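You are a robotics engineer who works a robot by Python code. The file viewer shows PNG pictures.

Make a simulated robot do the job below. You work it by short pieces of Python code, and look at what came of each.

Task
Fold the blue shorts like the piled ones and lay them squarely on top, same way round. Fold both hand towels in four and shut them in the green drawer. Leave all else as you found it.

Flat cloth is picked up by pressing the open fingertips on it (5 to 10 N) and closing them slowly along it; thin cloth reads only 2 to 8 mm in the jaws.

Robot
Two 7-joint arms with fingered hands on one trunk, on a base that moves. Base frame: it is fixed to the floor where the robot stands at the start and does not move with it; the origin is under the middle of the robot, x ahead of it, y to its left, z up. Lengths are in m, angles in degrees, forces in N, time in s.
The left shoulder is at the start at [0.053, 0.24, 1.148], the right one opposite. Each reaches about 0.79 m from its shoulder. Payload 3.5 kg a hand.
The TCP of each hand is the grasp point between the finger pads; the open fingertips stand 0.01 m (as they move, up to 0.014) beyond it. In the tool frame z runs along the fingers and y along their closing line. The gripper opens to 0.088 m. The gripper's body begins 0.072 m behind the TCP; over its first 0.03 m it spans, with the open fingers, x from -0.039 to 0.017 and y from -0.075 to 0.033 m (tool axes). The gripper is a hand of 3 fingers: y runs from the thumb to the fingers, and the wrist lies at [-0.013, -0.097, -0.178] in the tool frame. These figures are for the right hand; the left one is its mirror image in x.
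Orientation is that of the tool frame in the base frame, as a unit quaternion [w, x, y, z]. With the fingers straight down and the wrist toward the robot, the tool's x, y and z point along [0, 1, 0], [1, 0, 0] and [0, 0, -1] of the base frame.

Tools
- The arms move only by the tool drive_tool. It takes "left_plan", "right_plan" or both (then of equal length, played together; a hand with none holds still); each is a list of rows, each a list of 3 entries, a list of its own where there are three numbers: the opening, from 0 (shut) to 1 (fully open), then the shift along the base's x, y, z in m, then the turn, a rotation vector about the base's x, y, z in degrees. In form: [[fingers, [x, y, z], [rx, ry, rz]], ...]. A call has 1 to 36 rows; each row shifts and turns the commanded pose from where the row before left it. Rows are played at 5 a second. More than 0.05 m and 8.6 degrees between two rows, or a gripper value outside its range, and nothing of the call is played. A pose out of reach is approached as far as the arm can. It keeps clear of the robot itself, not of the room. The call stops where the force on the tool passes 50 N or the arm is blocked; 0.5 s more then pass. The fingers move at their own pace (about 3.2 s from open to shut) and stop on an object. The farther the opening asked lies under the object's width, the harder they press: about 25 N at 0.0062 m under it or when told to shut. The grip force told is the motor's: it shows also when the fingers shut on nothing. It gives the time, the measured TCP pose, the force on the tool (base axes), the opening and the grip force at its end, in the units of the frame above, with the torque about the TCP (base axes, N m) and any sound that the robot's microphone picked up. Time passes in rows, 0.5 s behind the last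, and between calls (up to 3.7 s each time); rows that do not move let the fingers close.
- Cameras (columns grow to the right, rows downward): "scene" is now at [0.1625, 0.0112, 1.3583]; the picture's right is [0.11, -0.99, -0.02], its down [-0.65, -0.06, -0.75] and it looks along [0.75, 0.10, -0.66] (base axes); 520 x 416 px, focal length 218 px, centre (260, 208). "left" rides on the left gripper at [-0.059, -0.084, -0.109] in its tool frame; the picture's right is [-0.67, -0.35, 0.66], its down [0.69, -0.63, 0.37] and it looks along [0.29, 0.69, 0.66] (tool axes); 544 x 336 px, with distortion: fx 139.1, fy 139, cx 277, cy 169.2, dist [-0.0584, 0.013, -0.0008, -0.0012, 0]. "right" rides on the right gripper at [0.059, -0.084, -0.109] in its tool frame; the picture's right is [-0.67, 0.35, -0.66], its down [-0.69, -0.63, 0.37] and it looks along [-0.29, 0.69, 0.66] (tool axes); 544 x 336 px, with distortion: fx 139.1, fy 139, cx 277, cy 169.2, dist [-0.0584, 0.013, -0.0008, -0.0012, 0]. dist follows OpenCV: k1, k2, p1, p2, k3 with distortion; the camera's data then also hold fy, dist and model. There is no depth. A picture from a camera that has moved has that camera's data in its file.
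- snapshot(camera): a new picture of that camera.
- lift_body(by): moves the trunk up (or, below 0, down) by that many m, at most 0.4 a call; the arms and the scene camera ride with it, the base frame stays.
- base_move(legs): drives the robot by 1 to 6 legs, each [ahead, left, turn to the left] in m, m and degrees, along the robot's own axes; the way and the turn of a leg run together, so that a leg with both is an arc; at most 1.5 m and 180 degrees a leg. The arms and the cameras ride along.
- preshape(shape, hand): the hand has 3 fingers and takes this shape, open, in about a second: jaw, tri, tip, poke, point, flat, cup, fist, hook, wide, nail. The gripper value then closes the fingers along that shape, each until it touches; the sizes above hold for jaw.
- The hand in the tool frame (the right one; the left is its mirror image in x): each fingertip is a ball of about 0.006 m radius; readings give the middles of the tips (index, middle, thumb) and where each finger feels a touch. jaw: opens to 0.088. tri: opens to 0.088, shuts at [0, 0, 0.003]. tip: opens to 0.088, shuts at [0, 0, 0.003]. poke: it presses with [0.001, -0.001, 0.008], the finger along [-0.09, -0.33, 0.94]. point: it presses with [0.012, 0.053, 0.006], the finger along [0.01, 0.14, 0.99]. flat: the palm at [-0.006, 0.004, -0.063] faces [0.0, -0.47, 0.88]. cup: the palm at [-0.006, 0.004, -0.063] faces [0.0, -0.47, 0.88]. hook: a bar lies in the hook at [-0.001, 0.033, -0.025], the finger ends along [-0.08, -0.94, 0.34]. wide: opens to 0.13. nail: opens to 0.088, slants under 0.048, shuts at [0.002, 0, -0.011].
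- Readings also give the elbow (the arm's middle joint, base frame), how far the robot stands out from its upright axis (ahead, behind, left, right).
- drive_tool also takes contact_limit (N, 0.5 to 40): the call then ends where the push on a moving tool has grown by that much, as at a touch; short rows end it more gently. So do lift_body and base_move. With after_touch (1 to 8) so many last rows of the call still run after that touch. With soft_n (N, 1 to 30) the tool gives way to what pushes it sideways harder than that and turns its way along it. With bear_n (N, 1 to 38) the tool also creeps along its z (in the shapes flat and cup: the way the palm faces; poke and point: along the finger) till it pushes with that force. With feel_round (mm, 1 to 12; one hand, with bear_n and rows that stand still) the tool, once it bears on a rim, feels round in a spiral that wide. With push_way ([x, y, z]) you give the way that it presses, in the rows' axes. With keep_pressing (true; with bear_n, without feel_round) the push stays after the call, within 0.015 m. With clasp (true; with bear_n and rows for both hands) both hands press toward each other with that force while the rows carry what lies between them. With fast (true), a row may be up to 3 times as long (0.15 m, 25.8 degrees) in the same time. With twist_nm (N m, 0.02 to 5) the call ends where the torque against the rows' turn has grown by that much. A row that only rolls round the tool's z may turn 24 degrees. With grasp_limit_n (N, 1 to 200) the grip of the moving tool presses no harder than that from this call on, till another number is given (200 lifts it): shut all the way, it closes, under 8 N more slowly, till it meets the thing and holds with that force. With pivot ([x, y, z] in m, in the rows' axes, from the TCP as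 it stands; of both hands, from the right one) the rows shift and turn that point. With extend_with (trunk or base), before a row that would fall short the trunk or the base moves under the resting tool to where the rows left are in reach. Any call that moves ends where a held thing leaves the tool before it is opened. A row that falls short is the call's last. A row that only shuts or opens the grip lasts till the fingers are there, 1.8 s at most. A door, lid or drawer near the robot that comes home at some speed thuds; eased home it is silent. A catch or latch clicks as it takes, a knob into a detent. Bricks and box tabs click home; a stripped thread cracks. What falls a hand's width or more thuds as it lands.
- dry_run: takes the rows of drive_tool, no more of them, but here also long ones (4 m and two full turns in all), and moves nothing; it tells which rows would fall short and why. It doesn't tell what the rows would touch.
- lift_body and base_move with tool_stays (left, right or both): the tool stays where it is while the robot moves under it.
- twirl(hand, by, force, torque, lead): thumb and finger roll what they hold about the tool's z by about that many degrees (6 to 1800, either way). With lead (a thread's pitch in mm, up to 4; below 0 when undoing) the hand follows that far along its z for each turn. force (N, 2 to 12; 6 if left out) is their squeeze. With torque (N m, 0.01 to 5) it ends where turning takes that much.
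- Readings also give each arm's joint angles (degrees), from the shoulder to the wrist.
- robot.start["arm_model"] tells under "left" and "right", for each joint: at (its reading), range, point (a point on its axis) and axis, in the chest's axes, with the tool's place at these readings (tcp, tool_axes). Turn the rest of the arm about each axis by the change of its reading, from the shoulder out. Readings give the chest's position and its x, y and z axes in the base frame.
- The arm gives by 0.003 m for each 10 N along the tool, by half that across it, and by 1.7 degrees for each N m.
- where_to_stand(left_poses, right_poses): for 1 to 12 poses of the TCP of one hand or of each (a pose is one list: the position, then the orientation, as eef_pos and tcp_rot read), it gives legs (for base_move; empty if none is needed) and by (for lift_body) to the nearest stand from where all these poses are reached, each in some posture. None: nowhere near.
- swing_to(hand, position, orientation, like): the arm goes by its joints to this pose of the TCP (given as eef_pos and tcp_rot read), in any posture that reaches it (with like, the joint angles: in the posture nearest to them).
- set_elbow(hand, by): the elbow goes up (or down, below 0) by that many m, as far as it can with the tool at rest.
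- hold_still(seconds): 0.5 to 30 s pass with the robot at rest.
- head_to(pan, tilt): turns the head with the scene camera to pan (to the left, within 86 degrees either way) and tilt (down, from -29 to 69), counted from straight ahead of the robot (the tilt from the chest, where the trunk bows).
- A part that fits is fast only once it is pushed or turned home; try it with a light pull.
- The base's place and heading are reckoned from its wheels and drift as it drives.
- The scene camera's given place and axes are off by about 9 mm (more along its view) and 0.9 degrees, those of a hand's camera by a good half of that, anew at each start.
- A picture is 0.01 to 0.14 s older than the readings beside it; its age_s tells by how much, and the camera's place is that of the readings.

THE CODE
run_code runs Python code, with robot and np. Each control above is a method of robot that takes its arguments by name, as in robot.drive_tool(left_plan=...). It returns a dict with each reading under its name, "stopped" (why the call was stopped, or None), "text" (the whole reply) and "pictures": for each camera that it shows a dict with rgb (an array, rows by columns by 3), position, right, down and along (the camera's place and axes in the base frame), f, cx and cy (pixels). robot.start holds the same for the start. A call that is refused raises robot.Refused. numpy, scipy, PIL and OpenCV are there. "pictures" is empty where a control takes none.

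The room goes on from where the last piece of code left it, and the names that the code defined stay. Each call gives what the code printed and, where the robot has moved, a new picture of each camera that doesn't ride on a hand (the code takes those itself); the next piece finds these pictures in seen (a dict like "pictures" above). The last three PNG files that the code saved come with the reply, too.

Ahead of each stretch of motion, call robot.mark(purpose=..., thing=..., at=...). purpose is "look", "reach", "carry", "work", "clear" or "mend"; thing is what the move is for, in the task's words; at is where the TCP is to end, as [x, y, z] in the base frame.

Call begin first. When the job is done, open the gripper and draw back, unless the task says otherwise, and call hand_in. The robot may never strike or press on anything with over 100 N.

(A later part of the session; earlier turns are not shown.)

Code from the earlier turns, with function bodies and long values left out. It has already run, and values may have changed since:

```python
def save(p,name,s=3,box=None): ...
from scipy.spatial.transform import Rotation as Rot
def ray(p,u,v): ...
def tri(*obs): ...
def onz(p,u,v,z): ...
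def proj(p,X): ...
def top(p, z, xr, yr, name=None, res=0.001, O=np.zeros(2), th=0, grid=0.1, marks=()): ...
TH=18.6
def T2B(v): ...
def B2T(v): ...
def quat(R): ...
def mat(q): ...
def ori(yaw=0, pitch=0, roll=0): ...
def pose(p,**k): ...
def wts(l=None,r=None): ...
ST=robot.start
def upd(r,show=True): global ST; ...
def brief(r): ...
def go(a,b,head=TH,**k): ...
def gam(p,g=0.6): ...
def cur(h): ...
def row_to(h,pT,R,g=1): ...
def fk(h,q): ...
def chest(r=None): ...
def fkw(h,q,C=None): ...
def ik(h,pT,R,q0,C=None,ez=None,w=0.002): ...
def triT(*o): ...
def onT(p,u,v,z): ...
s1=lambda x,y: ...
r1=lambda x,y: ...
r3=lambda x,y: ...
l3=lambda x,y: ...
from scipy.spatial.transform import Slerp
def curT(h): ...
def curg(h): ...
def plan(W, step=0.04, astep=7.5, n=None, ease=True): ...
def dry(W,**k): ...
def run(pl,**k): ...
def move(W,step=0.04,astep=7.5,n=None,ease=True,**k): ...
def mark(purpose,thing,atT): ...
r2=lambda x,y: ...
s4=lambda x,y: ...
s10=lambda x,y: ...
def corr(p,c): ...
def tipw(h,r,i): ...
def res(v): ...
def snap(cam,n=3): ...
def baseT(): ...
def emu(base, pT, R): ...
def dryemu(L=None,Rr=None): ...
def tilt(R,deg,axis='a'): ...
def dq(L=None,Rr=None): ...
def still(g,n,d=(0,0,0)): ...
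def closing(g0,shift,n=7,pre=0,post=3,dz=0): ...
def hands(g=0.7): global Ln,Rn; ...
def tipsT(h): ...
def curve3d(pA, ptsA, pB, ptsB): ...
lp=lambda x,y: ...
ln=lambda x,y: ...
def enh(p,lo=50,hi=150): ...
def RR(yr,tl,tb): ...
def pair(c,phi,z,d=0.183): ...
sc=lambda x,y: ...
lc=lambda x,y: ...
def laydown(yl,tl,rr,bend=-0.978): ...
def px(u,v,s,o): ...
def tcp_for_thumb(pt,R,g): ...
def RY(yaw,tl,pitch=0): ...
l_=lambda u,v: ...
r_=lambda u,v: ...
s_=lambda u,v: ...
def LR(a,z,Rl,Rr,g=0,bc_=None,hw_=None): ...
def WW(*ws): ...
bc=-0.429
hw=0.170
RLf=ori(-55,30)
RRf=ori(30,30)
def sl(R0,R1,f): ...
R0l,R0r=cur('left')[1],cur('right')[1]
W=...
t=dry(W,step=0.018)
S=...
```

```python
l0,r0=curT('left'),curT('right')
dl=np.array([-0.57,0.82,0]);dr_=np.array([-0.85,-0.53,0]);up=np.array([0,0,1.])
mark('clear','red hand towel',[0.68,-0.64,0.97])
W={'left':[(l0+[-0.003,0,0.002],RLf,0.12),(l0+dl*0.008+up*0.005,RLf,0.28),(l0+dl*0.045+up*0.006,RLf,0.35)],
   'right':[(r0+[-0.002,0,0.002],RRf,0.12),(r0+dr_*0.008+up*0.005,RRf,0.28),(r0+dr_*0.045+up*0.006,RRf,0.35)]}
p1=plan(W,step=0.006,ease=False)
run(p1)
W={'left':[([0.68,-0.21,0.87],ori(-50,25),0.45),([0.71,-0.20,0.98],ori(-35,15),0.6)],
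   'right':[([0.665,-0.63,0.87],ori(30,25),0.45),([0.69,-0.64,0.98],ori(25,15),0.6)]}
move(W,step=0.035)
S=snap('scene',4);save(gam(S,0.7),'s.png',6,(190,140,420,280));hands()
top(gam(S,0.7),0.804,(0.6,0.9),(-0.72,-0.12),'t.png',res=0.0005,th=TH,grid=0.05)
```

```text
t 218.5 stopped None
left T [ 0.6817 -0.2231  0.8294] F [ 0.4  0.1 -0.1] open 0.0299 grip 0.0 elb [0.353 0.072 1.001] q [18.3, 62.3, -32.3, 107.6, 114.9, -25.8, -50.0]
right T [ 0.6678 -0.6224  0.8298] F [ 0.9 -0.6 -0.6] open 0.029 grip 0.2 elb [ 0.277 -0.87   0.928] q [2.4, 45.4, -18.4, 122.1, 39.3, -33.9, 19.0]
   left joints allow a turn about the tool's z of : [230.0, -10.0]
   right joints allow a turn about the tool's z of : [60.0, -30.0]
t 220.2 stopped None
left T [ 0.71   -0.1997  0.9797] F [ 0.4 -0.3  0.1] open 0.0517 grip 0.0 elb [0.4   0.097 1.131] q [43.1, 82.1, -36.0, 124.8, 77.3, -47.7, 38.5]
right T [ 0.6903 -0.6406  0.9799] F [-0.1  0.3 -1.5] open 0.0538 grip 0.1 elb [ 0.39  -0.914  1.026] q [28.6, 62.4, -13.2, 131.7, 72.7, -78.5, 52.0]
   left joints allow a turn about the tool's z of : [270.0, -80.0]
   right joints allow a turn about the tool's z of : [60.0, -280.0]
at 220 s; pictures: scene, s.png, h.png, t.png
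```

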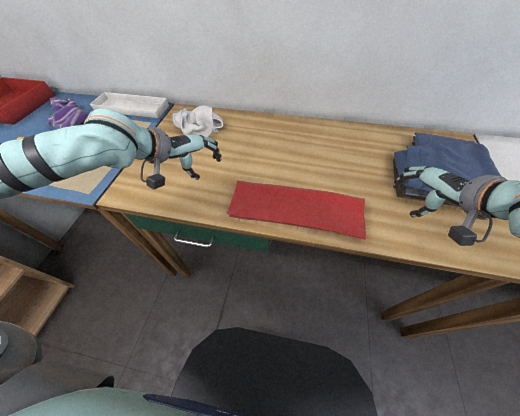

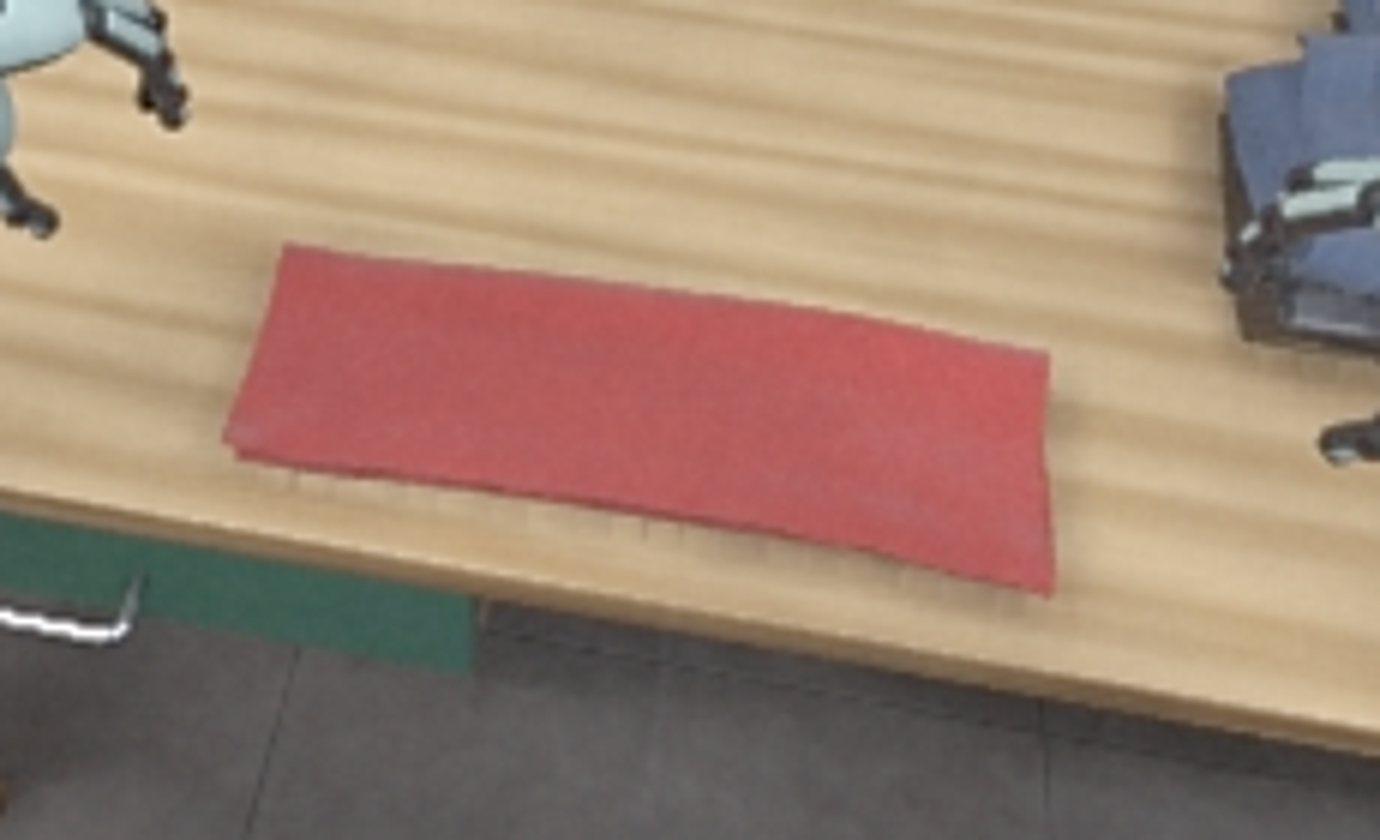

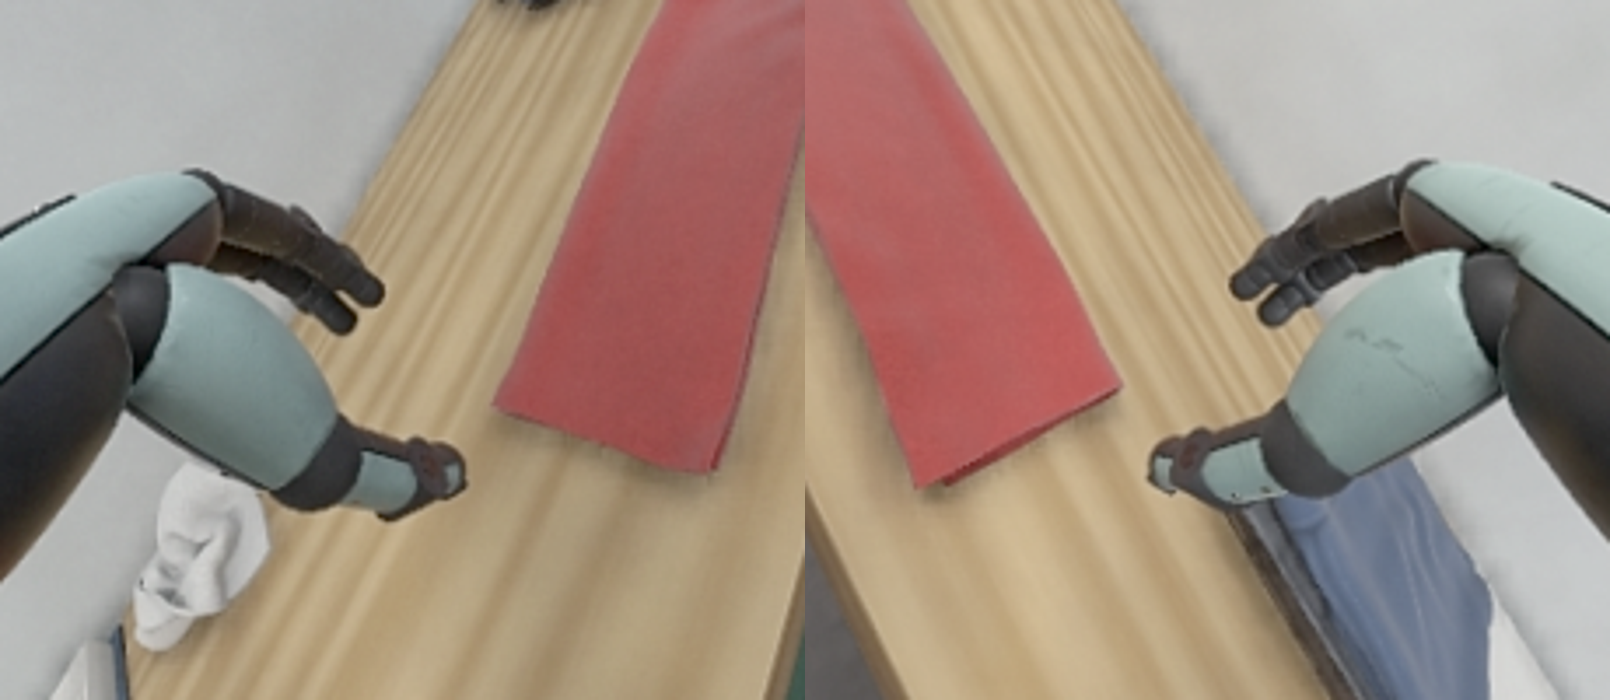

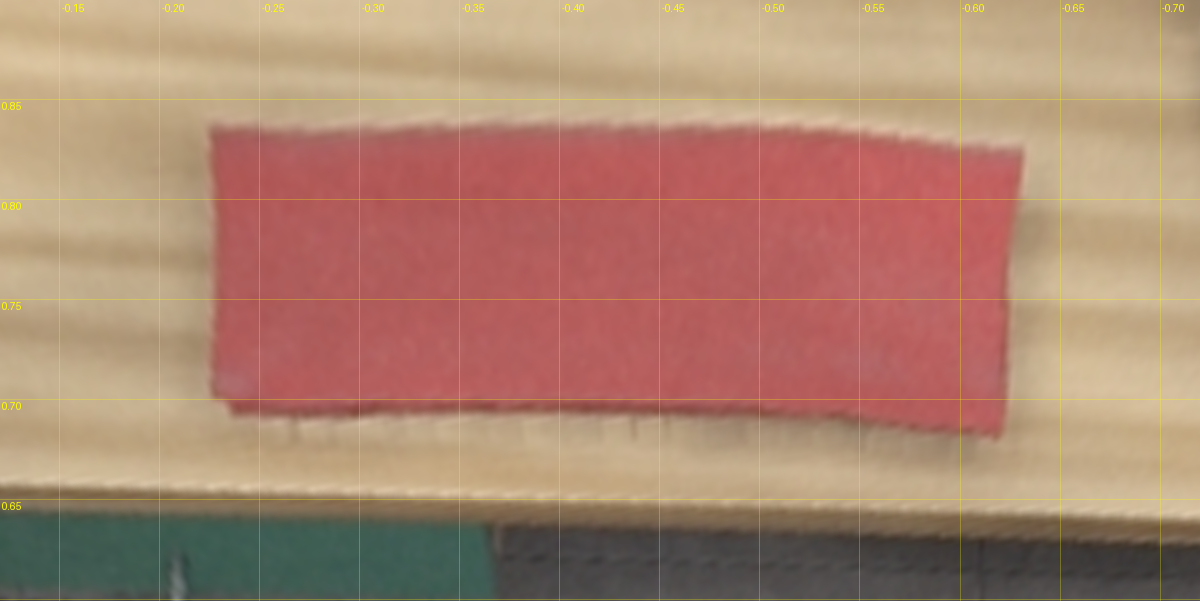

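```python
print('shelf',onT(S,74,285,0.05),onT(S,30,255,0.1),onT(S,30,335,0.05))
print('leg',onT(S,175,275,0.0),onT(S,189,277,0.0))
print('handle',onT(S,175,239,0.71),onT(S,210,245,0.71))
Sred=S
mark('reach','white hand towel',[0.87,0.16,0.98])
go(0.375,-0.06)
S=snap('scene',5);Ln=snap('left',5);Rn=snap('right',5)
save(gam(S,0.9),'s.png',2.5);save(gam(Ln,0.9),'l.png',2.5);save(gam(Rn,0.9),'r.png',2.5)
```

```text
shelf [0.5325 0.7787 0.05  ] [0.6415 1.1321 0.1   ] [0.2612 0.8356 0.05  ]
leg [0.7058 0.2321 0.    ] [0.7091 0.1406 0.    ]
handle [ 0.635  -0.0565  0.71  ] [ 0.6338 -0.176   0.71  ]
t 223.1 stopped None
left T [0.8669 0.1664 0.9793] F [ 0.5 -0.5 -0.6] open 0.0517 grip 0.1 elb [0.553 0.459 1.13 ] q [43.2, 82.1, -36.0, 124.6, 77.4, -47.6, 38.3]
right T [ 0.8491 -0.2746  0.9794] F [-0.9 -0.   0.8] open 0.0538 grip 0.1 elb [ 0.55  -0.55   1.025] q [28.7, 62.2, -13.4, 131.9, 72.2, -78.9, 52.8]
base [ 0.377 -0.057] 18.6 [0.54, 0.25, 0.59, 0.57]
at 223 s; pictures: scene, s.png, l.png, r.png
```

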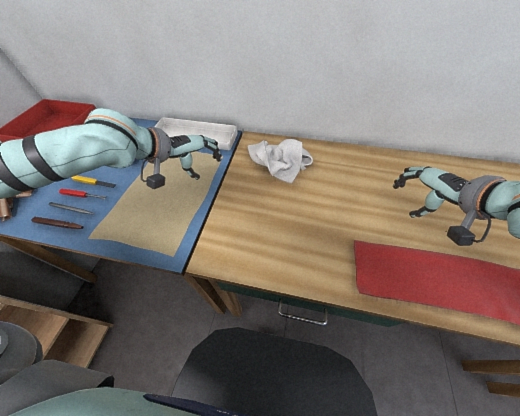

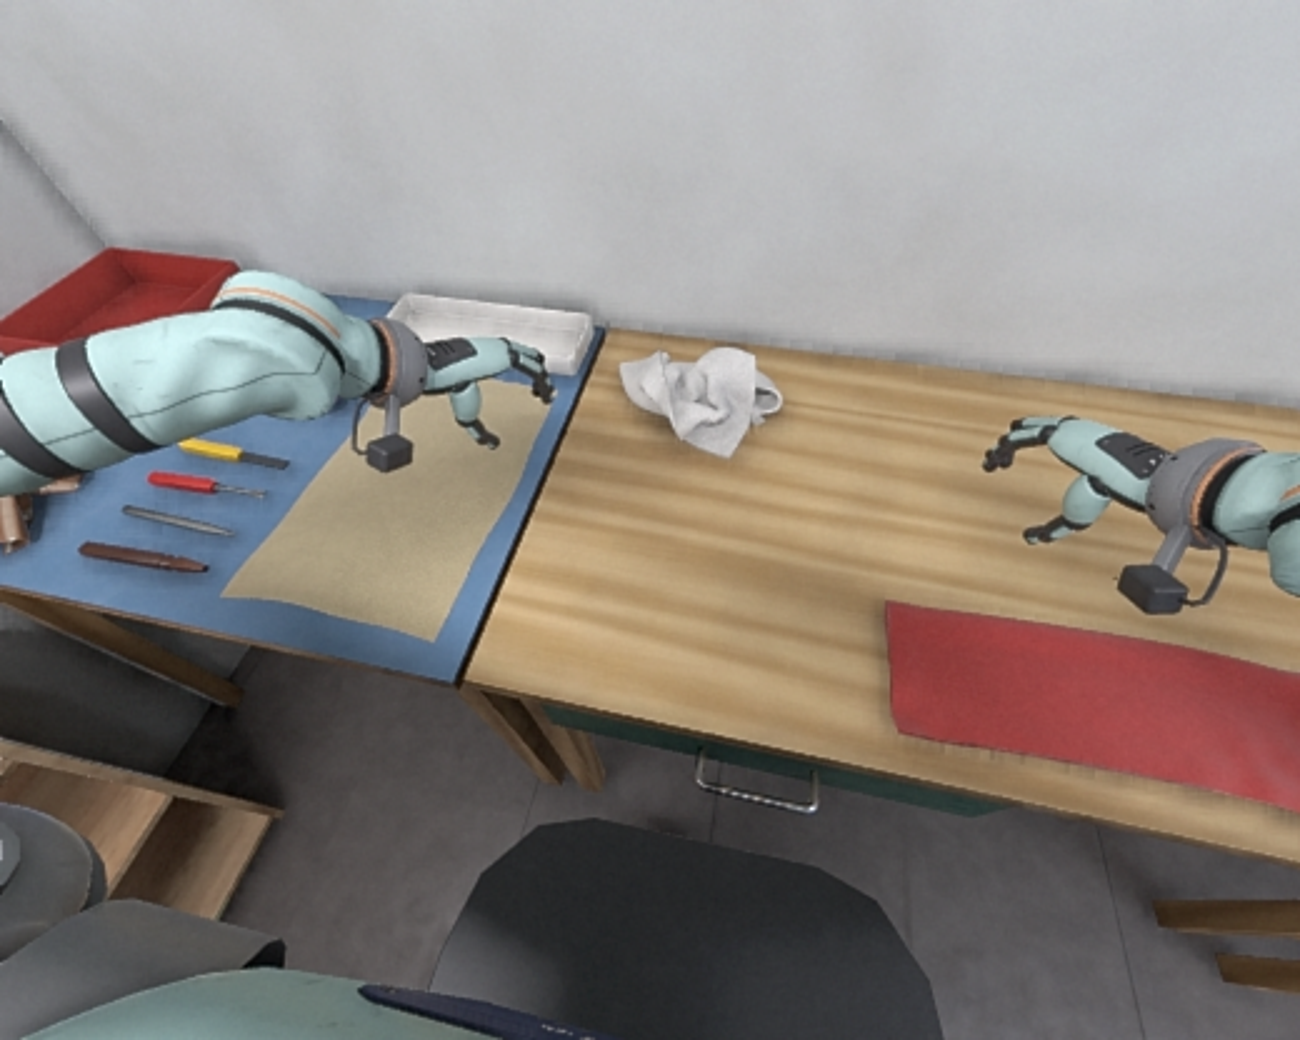

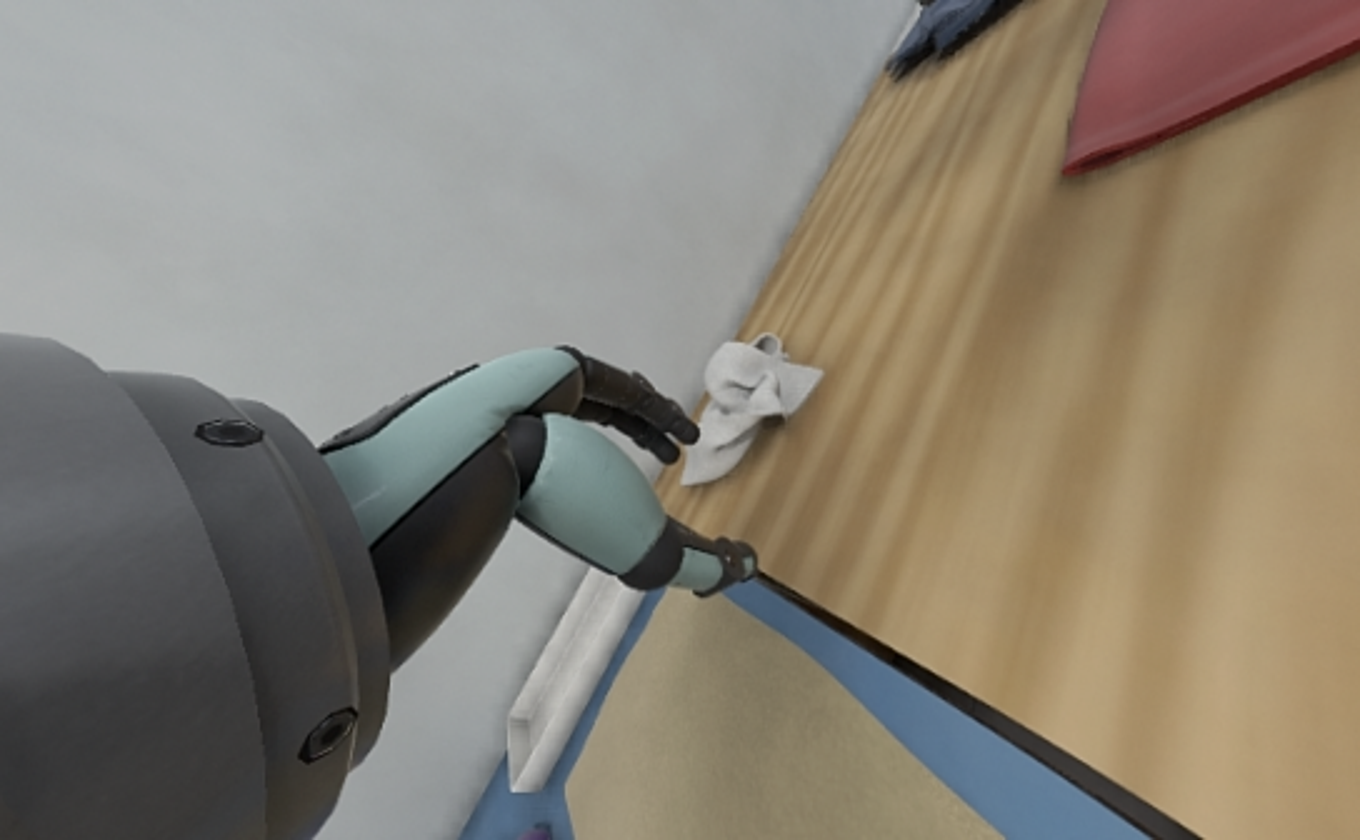

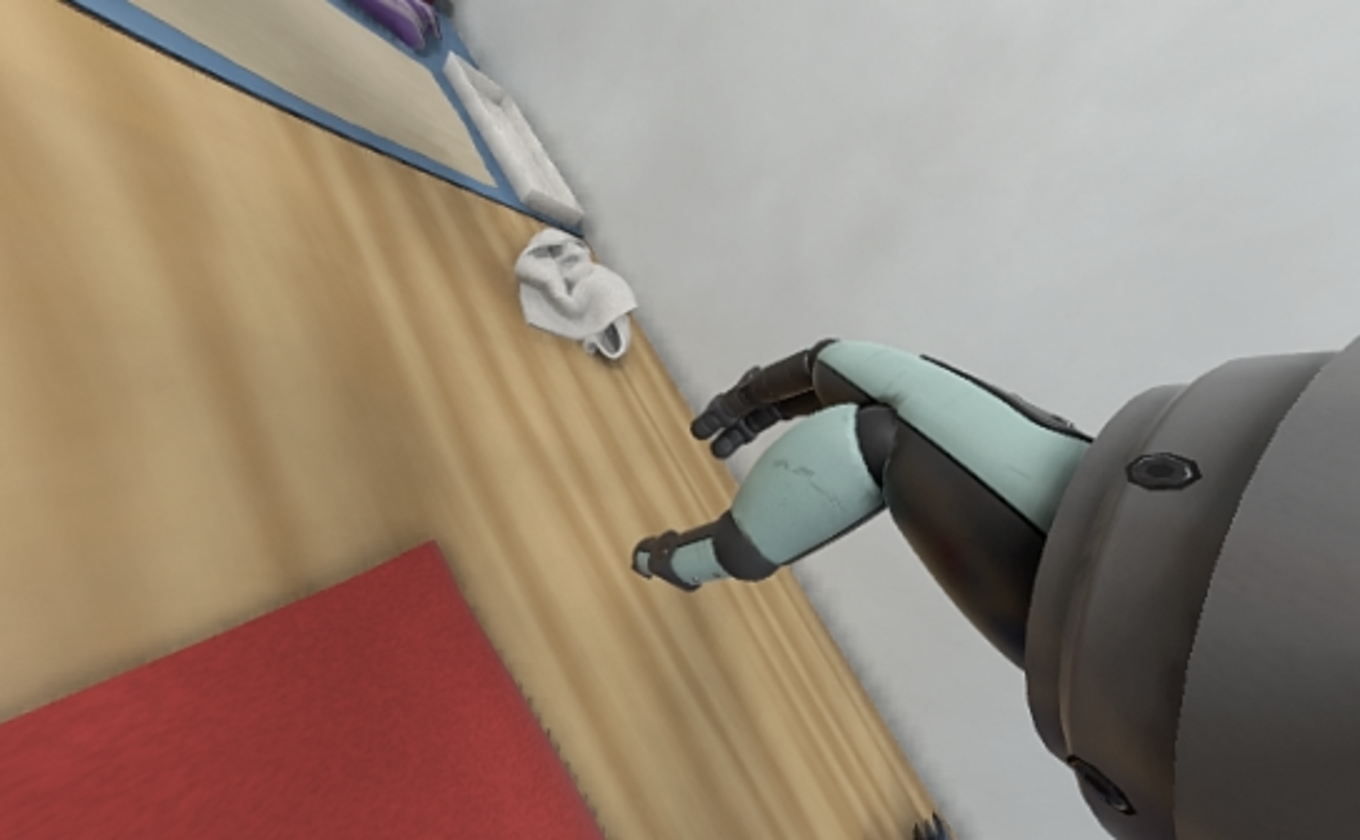

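```python
S=snap('scene',10);Ln=snap('left',10);Rn=snap('right',10)
def con(p,lo=90,hi=235):
    q=dict(p);q['rgb']=np.clip((p['rgb'].astype(float)-lo)/(hi-lo)*255,0,255).astype('u1');return q
save(con(S),'s.png',14,(240,130,325,192));save(con(Ln,60,215),'l.png',14,(262,125,340,202));save(con(Rn),'r.png',15,(195,82,265,152))
```

```text
at 223 s; pictures: s.png, l.png, r.png
```

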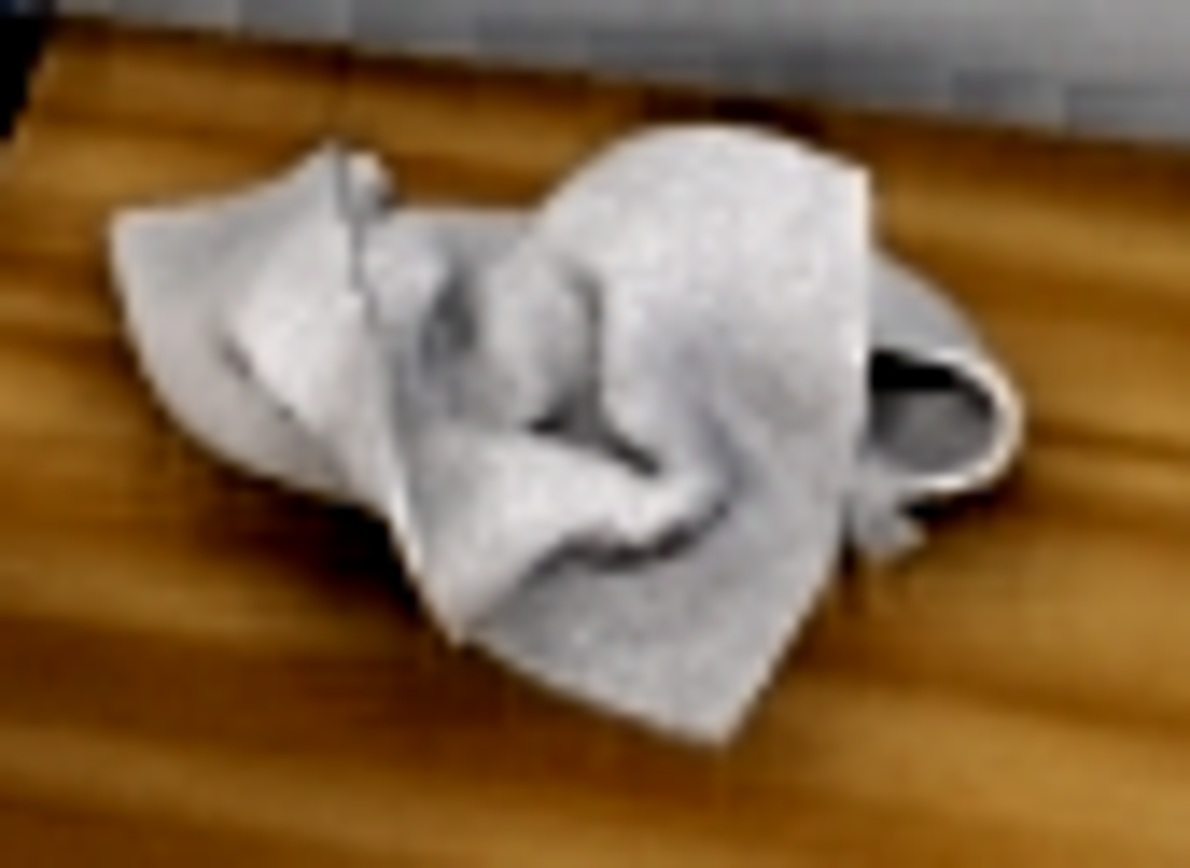

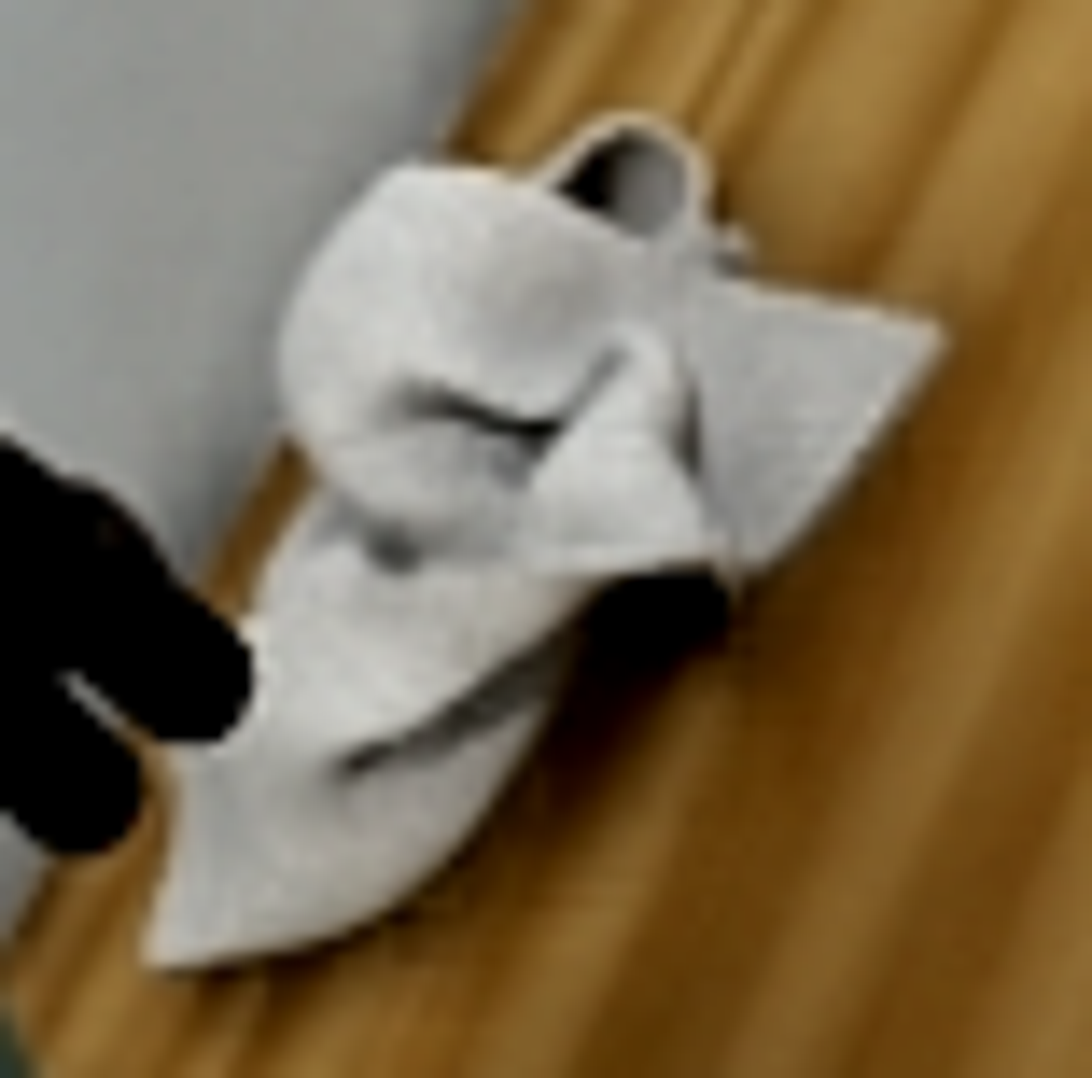

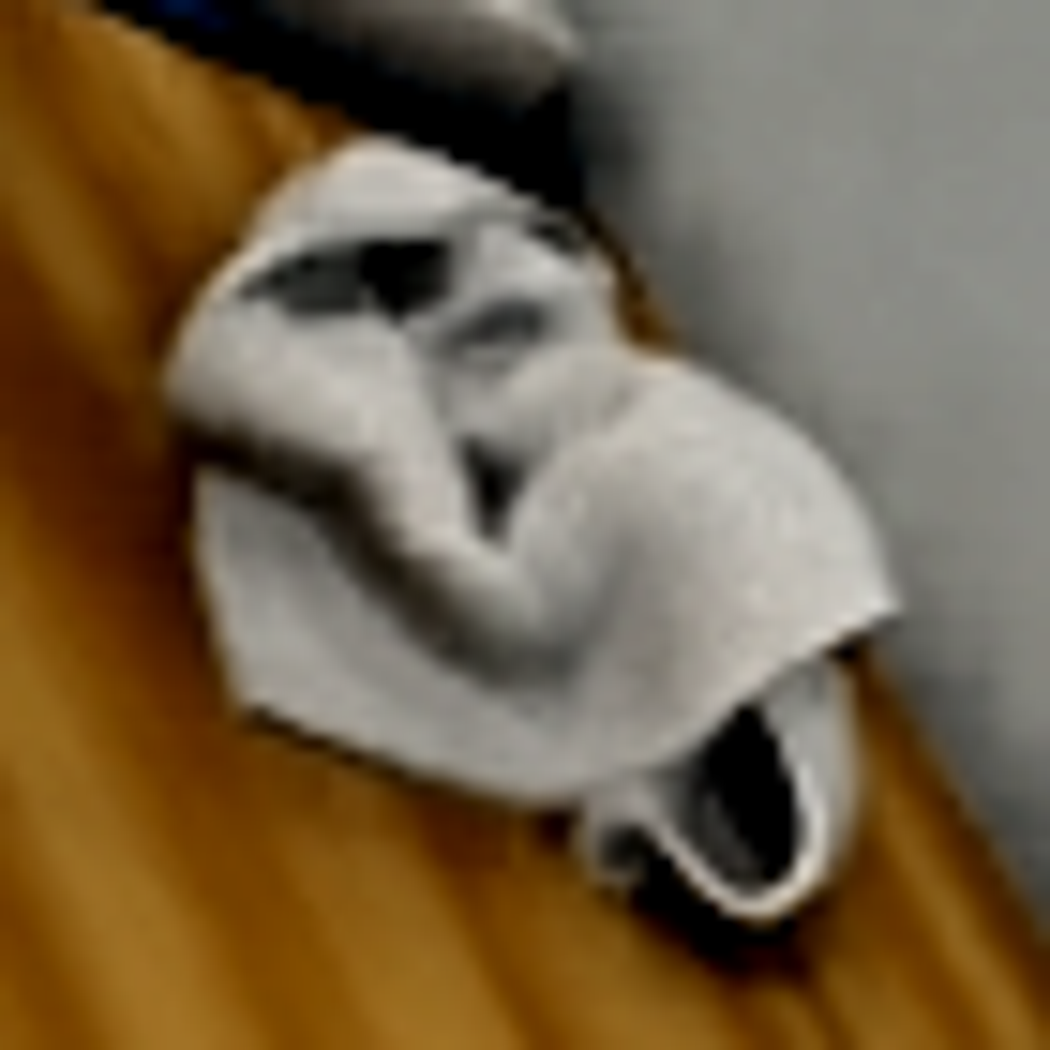

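```python
s_=lambda u,v:(S,*px(u,v,14,(240,130)));l_=lambda u,v:(Ln,*px(u,v,14,(262,125)));r_=lambda u,v:(Rn,*px(u,v,15,(195,82)))
print('near corner',triT(s_(725,745),l_(948,330),r_(238,705)))
print('ridge tip',triT(s_(455,645),l_(725,570),r_(170,400)))
print('top right',triT(s_(868,172),l_(402,165),r_(900,608)))
print('left tip',triT(s_(112,215),l_(145,968)))
print('left spike',triT(s_(335,145),l_(250,620)),triT(s_(335,145),r_(560,215)))
print('loop',triT(s_(1025,420),l_(640,112),r_(770,920)))
print('small tip',triT(s_(920,540),l_(745,235),r_(620,885)))
print('ridge in',triT(s_(700,490),l_(645,335),r_(520,630)))
print('edge bend',triT(s_(840,560),l_(710,275),r_(520,805)))
top(con(S),0.803,(0.94,1.24),(-0.14,0.24),'t.png',res=0.0004,th=TH,grid=0.05)
```

```text
near corner (array([ 1.01  , -0.0366,  0.8061]), [0.0015, 0.001, 0.0007])
ridge tip (array([1.0232, 0.0291, 0.8183]), [0.0038, 0.0033, 0.0005])
top right (array([ 1.1335, -0.0524,  0.8732]), [0.0009, 0.0019, 0.0011])
left tip (array([1.1576, 0.141 , 0.8177]), [0.0009, 0.0009])
left spike (array([1.1184, 0.0715, 0.8674]), [0.0092, 0.0092]) (array([1.137 , 0.0788, 0.8589]), [0.0042, 0.0042])
loop (array([ 1.1086, -0.0977,  0.8256]), [0.0009, 0.0064, 0.0064])
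small tip (array([ 1.0873, -0.0764,  0.8037]), [0.0017, 0.0011, 0.0008])
ridge in (array([ 1.0726, -0.0254,  0.8267]), [0.0027, 0.0018, 0.0015])
edge bend (array([ 1.0747, -0.0563,  0.8084]), [0.0036, 0.0079, 0.0055])
at 223 s; pictures: t.png
```

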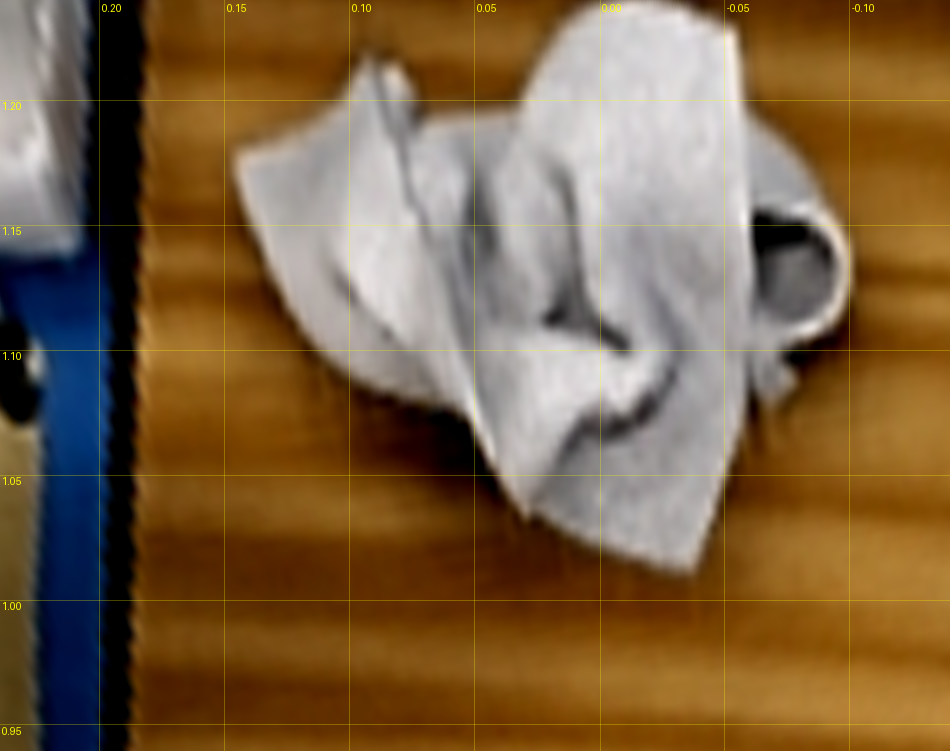

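```python
b2=(0.377,-0.057,0)
for yaw in (15,29,40):
    print('R',yaw,dq(None,[(b2,[1.018,-0.032,0.81],ori(yaw,4))]))
for yaw in (-10,5,20,29):
    print('L',yaw,dq([(b2,[1.018,-0.032,0.81],ori(yaw,4))]))
print(ST['trunk travel left (down, up)'])
```

```text
R 15 ok
R 29 ok
R 40 ok
L -10 ok
L 5 ok
L 20 ok
L 29 ok
[-0.23, 0.225]
at 223 s; pictures: scene
```

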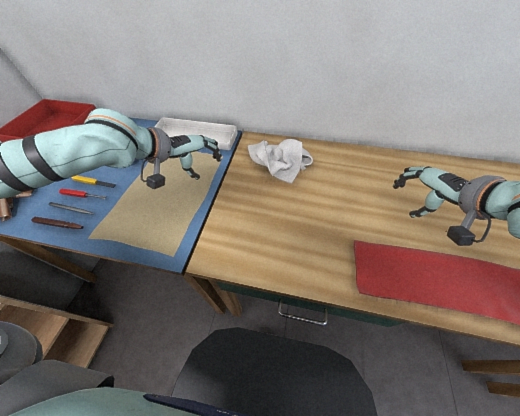

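```python
Rw=ori(-12,3)
W={'left':[([0.985,0.02,0.90],ori(-18,7),0.48),([1.024,-0.024,0.84],Rw,0.40)]}
t=dry(W,step=0.035)
if t.startswith('every'):
    mark('reach','white hand towel',[1.026,-0.024,0.81]);move(W,step=0.035)
    print(tipsT('left'))
    L0=Ln;Ln=snap('left',5);S=snap('scene',4);Rn=snap('right',4)
    save(gam(Ln,0.9),'l.png',6,(220,110,400,290));save(gam(Rn,0.9),'r.png',9,(170,60,280,160))
    top(gam(Ln,0.9),0.804,(0.96,1.12),(-0.10,0.08),'t.png',res=0.0002,th=TH,grid=0.02,marks=tipsT('left'))
```

```text
10 rows: every row is in reach
t 226.0 stopped None
left T [ 1.0242 -0.0245  0.8404] F [-0.7  0.  -0.2] open 0.0352 grip 0.1 elb [0.719 0.215 1.031] q [68.4, 23.4, -55.7, 66.7, 53.3, -70.0, 65.1]
right T [ 0.8483 -0.2767  0.9792] F [ 0.3 -0.5 -0.6] open 0.0538 grip 0.2 elb [ 0.549 -0.55   1.026] q [28.5, 62.3, -13.3, 132.1, 72.2, -78.9, 52.9]
   left joints allow a turn about the tool's z of : [60.0, -60.0]
[array([ 1.04508609, -0.03448184,  0.83787113]), array([ 1.04891251, -0.02088515,  0.83855567]), array([ 0.9999697 , -0.01951467,  0.83589986])]
at 226 s; pictures: scene, l.png, r.png, t.png
```

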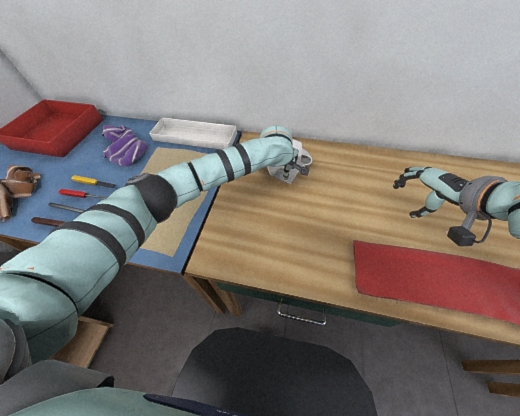

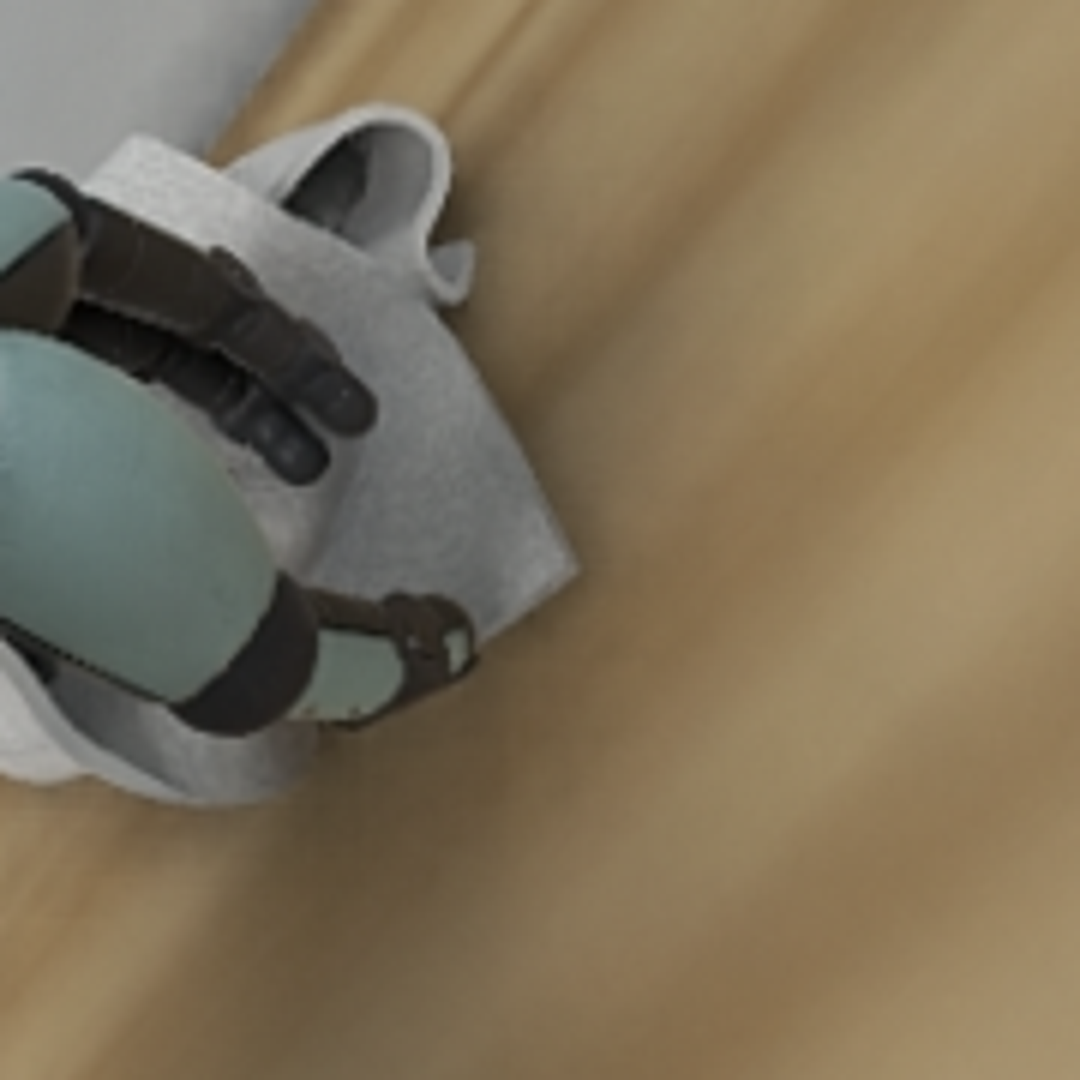

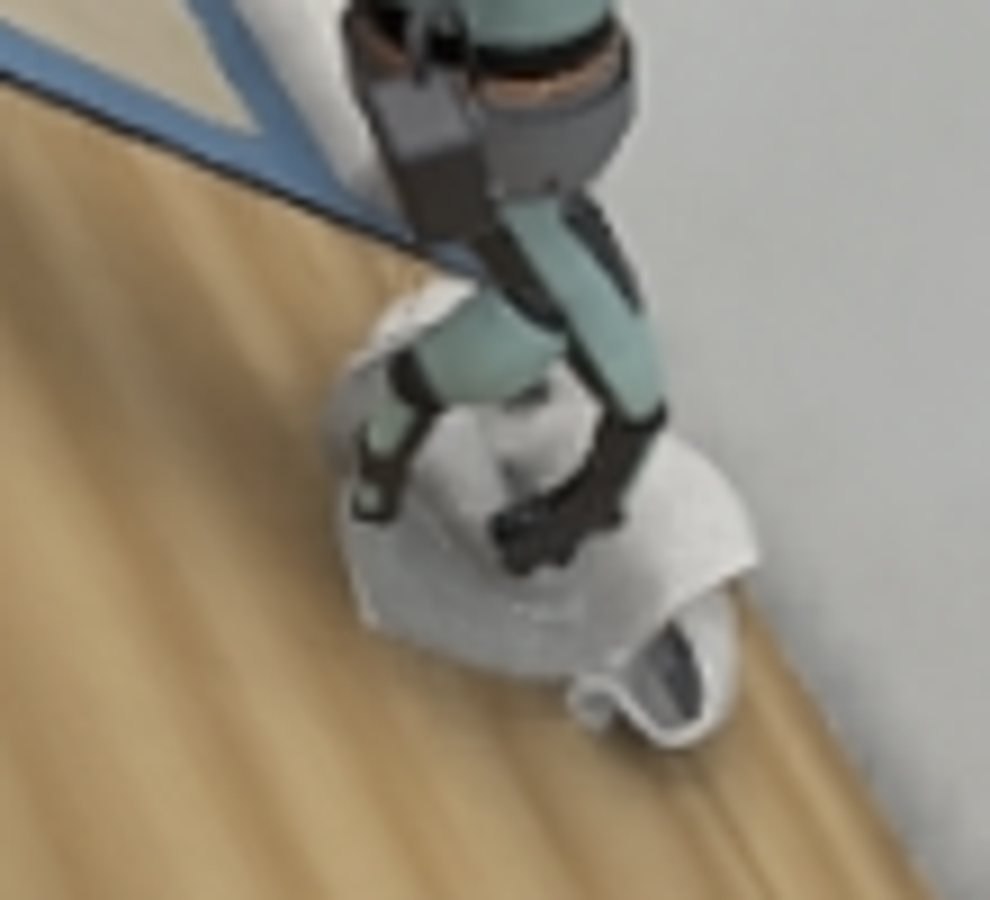

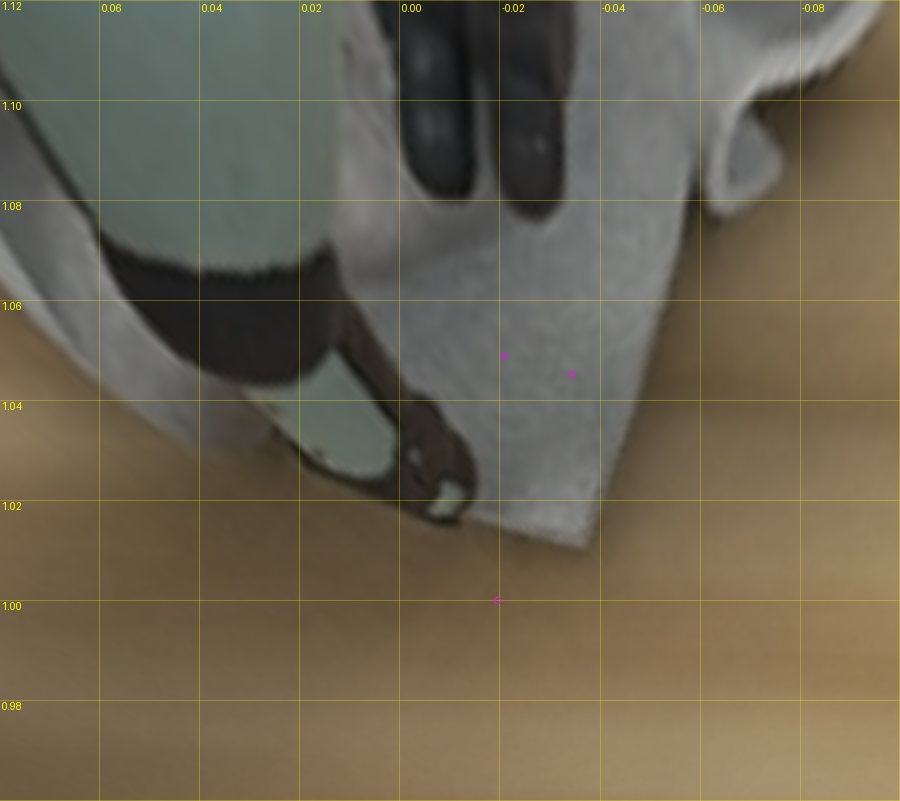

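```python
mark('reach','white hand towel',[1.027,-0.023,0.811])
move({'left':[([1.027,-0.023,0.815],Rw,0.40)]},step=0.012)
r=run({'left_plan':still(0.40,6)},bear_n=7)
print(tipsT('left'))
```

```text
t 227.1 stopped None
left T [ 1.0271 -0.0229  0.8143] F [-0.3 -0.2 -1. ] open 0.0352 grip 0.1 elb [0.714 0.209 1.021] q [66.9, 21.7, -56.6, 62.9, 49.7, -65.1, 64.1]
right T [ 0.8484 -0.2766  0.9793] F [ 0.3 -0.5 -0.6] open 0.0538 grip 0.1 elb [ 0.549 -0.55   1.026] q [28.6, 62.3, -13.3, 132.1, 72.2, -78.9, 52.9]
   left joints allow a turn about the tool's z of : [60.0, -60.0]
t 228.4 stopped None
left T [ 1.027  -0.0228  0.8111] F [ 0.2 -0.3  6.2] open 0.0354 grip 0.1 elb [0.713 0.207 1.019] q [66.7, 21.4, -56.7, 62.1, 49.3, -64.2, 63.6]
right T [ 0.8479 -0.2765  0.9793] F [-0.2 -0.6  0. ] open 0.0538 grip 0.1 elb [ 0.55  -0.55   1.025] q [28.6, 62.2, -13.4, 131.9, 72.2, -78.9, 52.8]
   left_mean force : [-0.43, 0.92, 5.5]
   left_touch : [None, None, [-0.0025, -0.027, 0.0096]]
   right_mean force : [0.19, -0.49, -0.38]
   left joints allow a turn about the tool's z of : [60.0, -60.0]
[array([ 1.04983392, -0.03331066,  0.80965952]), array([ 1.05168623, -0.01898872,  0.80948355]), array([ 1.00407931, -0.01811223,  0.80800629])]
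at 228 s; pictures: scene
```

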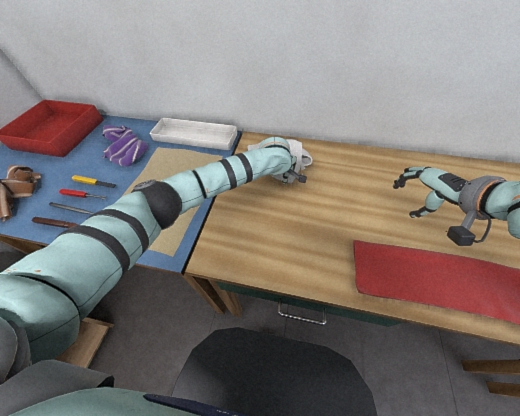

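```python
rows=[[0.40,[0,0,0],[float(v) for v in T2B([0.2,0.98,0])*0.8]] for i in range(2)]+closing(0.40,[0,0,0],n=10,post=3)
r=run({'left_plan':rows},bear_n=7)
print(tipsT('left'))
Ln=snap('left',4);Rn=snap('right',4)
save(gam(Ln,0.8),'l.png',6,(220,110,400,290));save(gam(Rn,0.9),'r.png',9,(170,60,280,160))
```

```text
t 232.8 stopped None
left T [ 1.0272 -0.0233  0.8106] F [1.1 0.2 6. ] open 0.0069 grip 24.9 elb [0.716 0.202 1.022] q [67.4, 20.6, -56.3, 60.2, 51.6, -65.0, 62.1]
right T [ 0.848  -0.2764  0.9795] F [-1.   0.5  0.3] open 0.0538 grip 0.0 elb [ 0.55  -0.55   1.025] q [28.6, 62.3, -13.4, 131.9, 72.2, -78.9, 52.8]
   left_mean force : [0.17, 1.36, 6.88]
   right_mean force : [-0.4, -0.03, 0.64]
   left joints allow a turn about the tool's z of : [50.0, -60.0]
[array([ 1.03425696, -0.02911402,  0.80877471]), array([ 1.03710033, -0.01621942,  0.8097362 ]), array([ 1.02213548, -0.02292349,  0.80933775])]
at 233 s; pictures: scene, l.png, r.png
```

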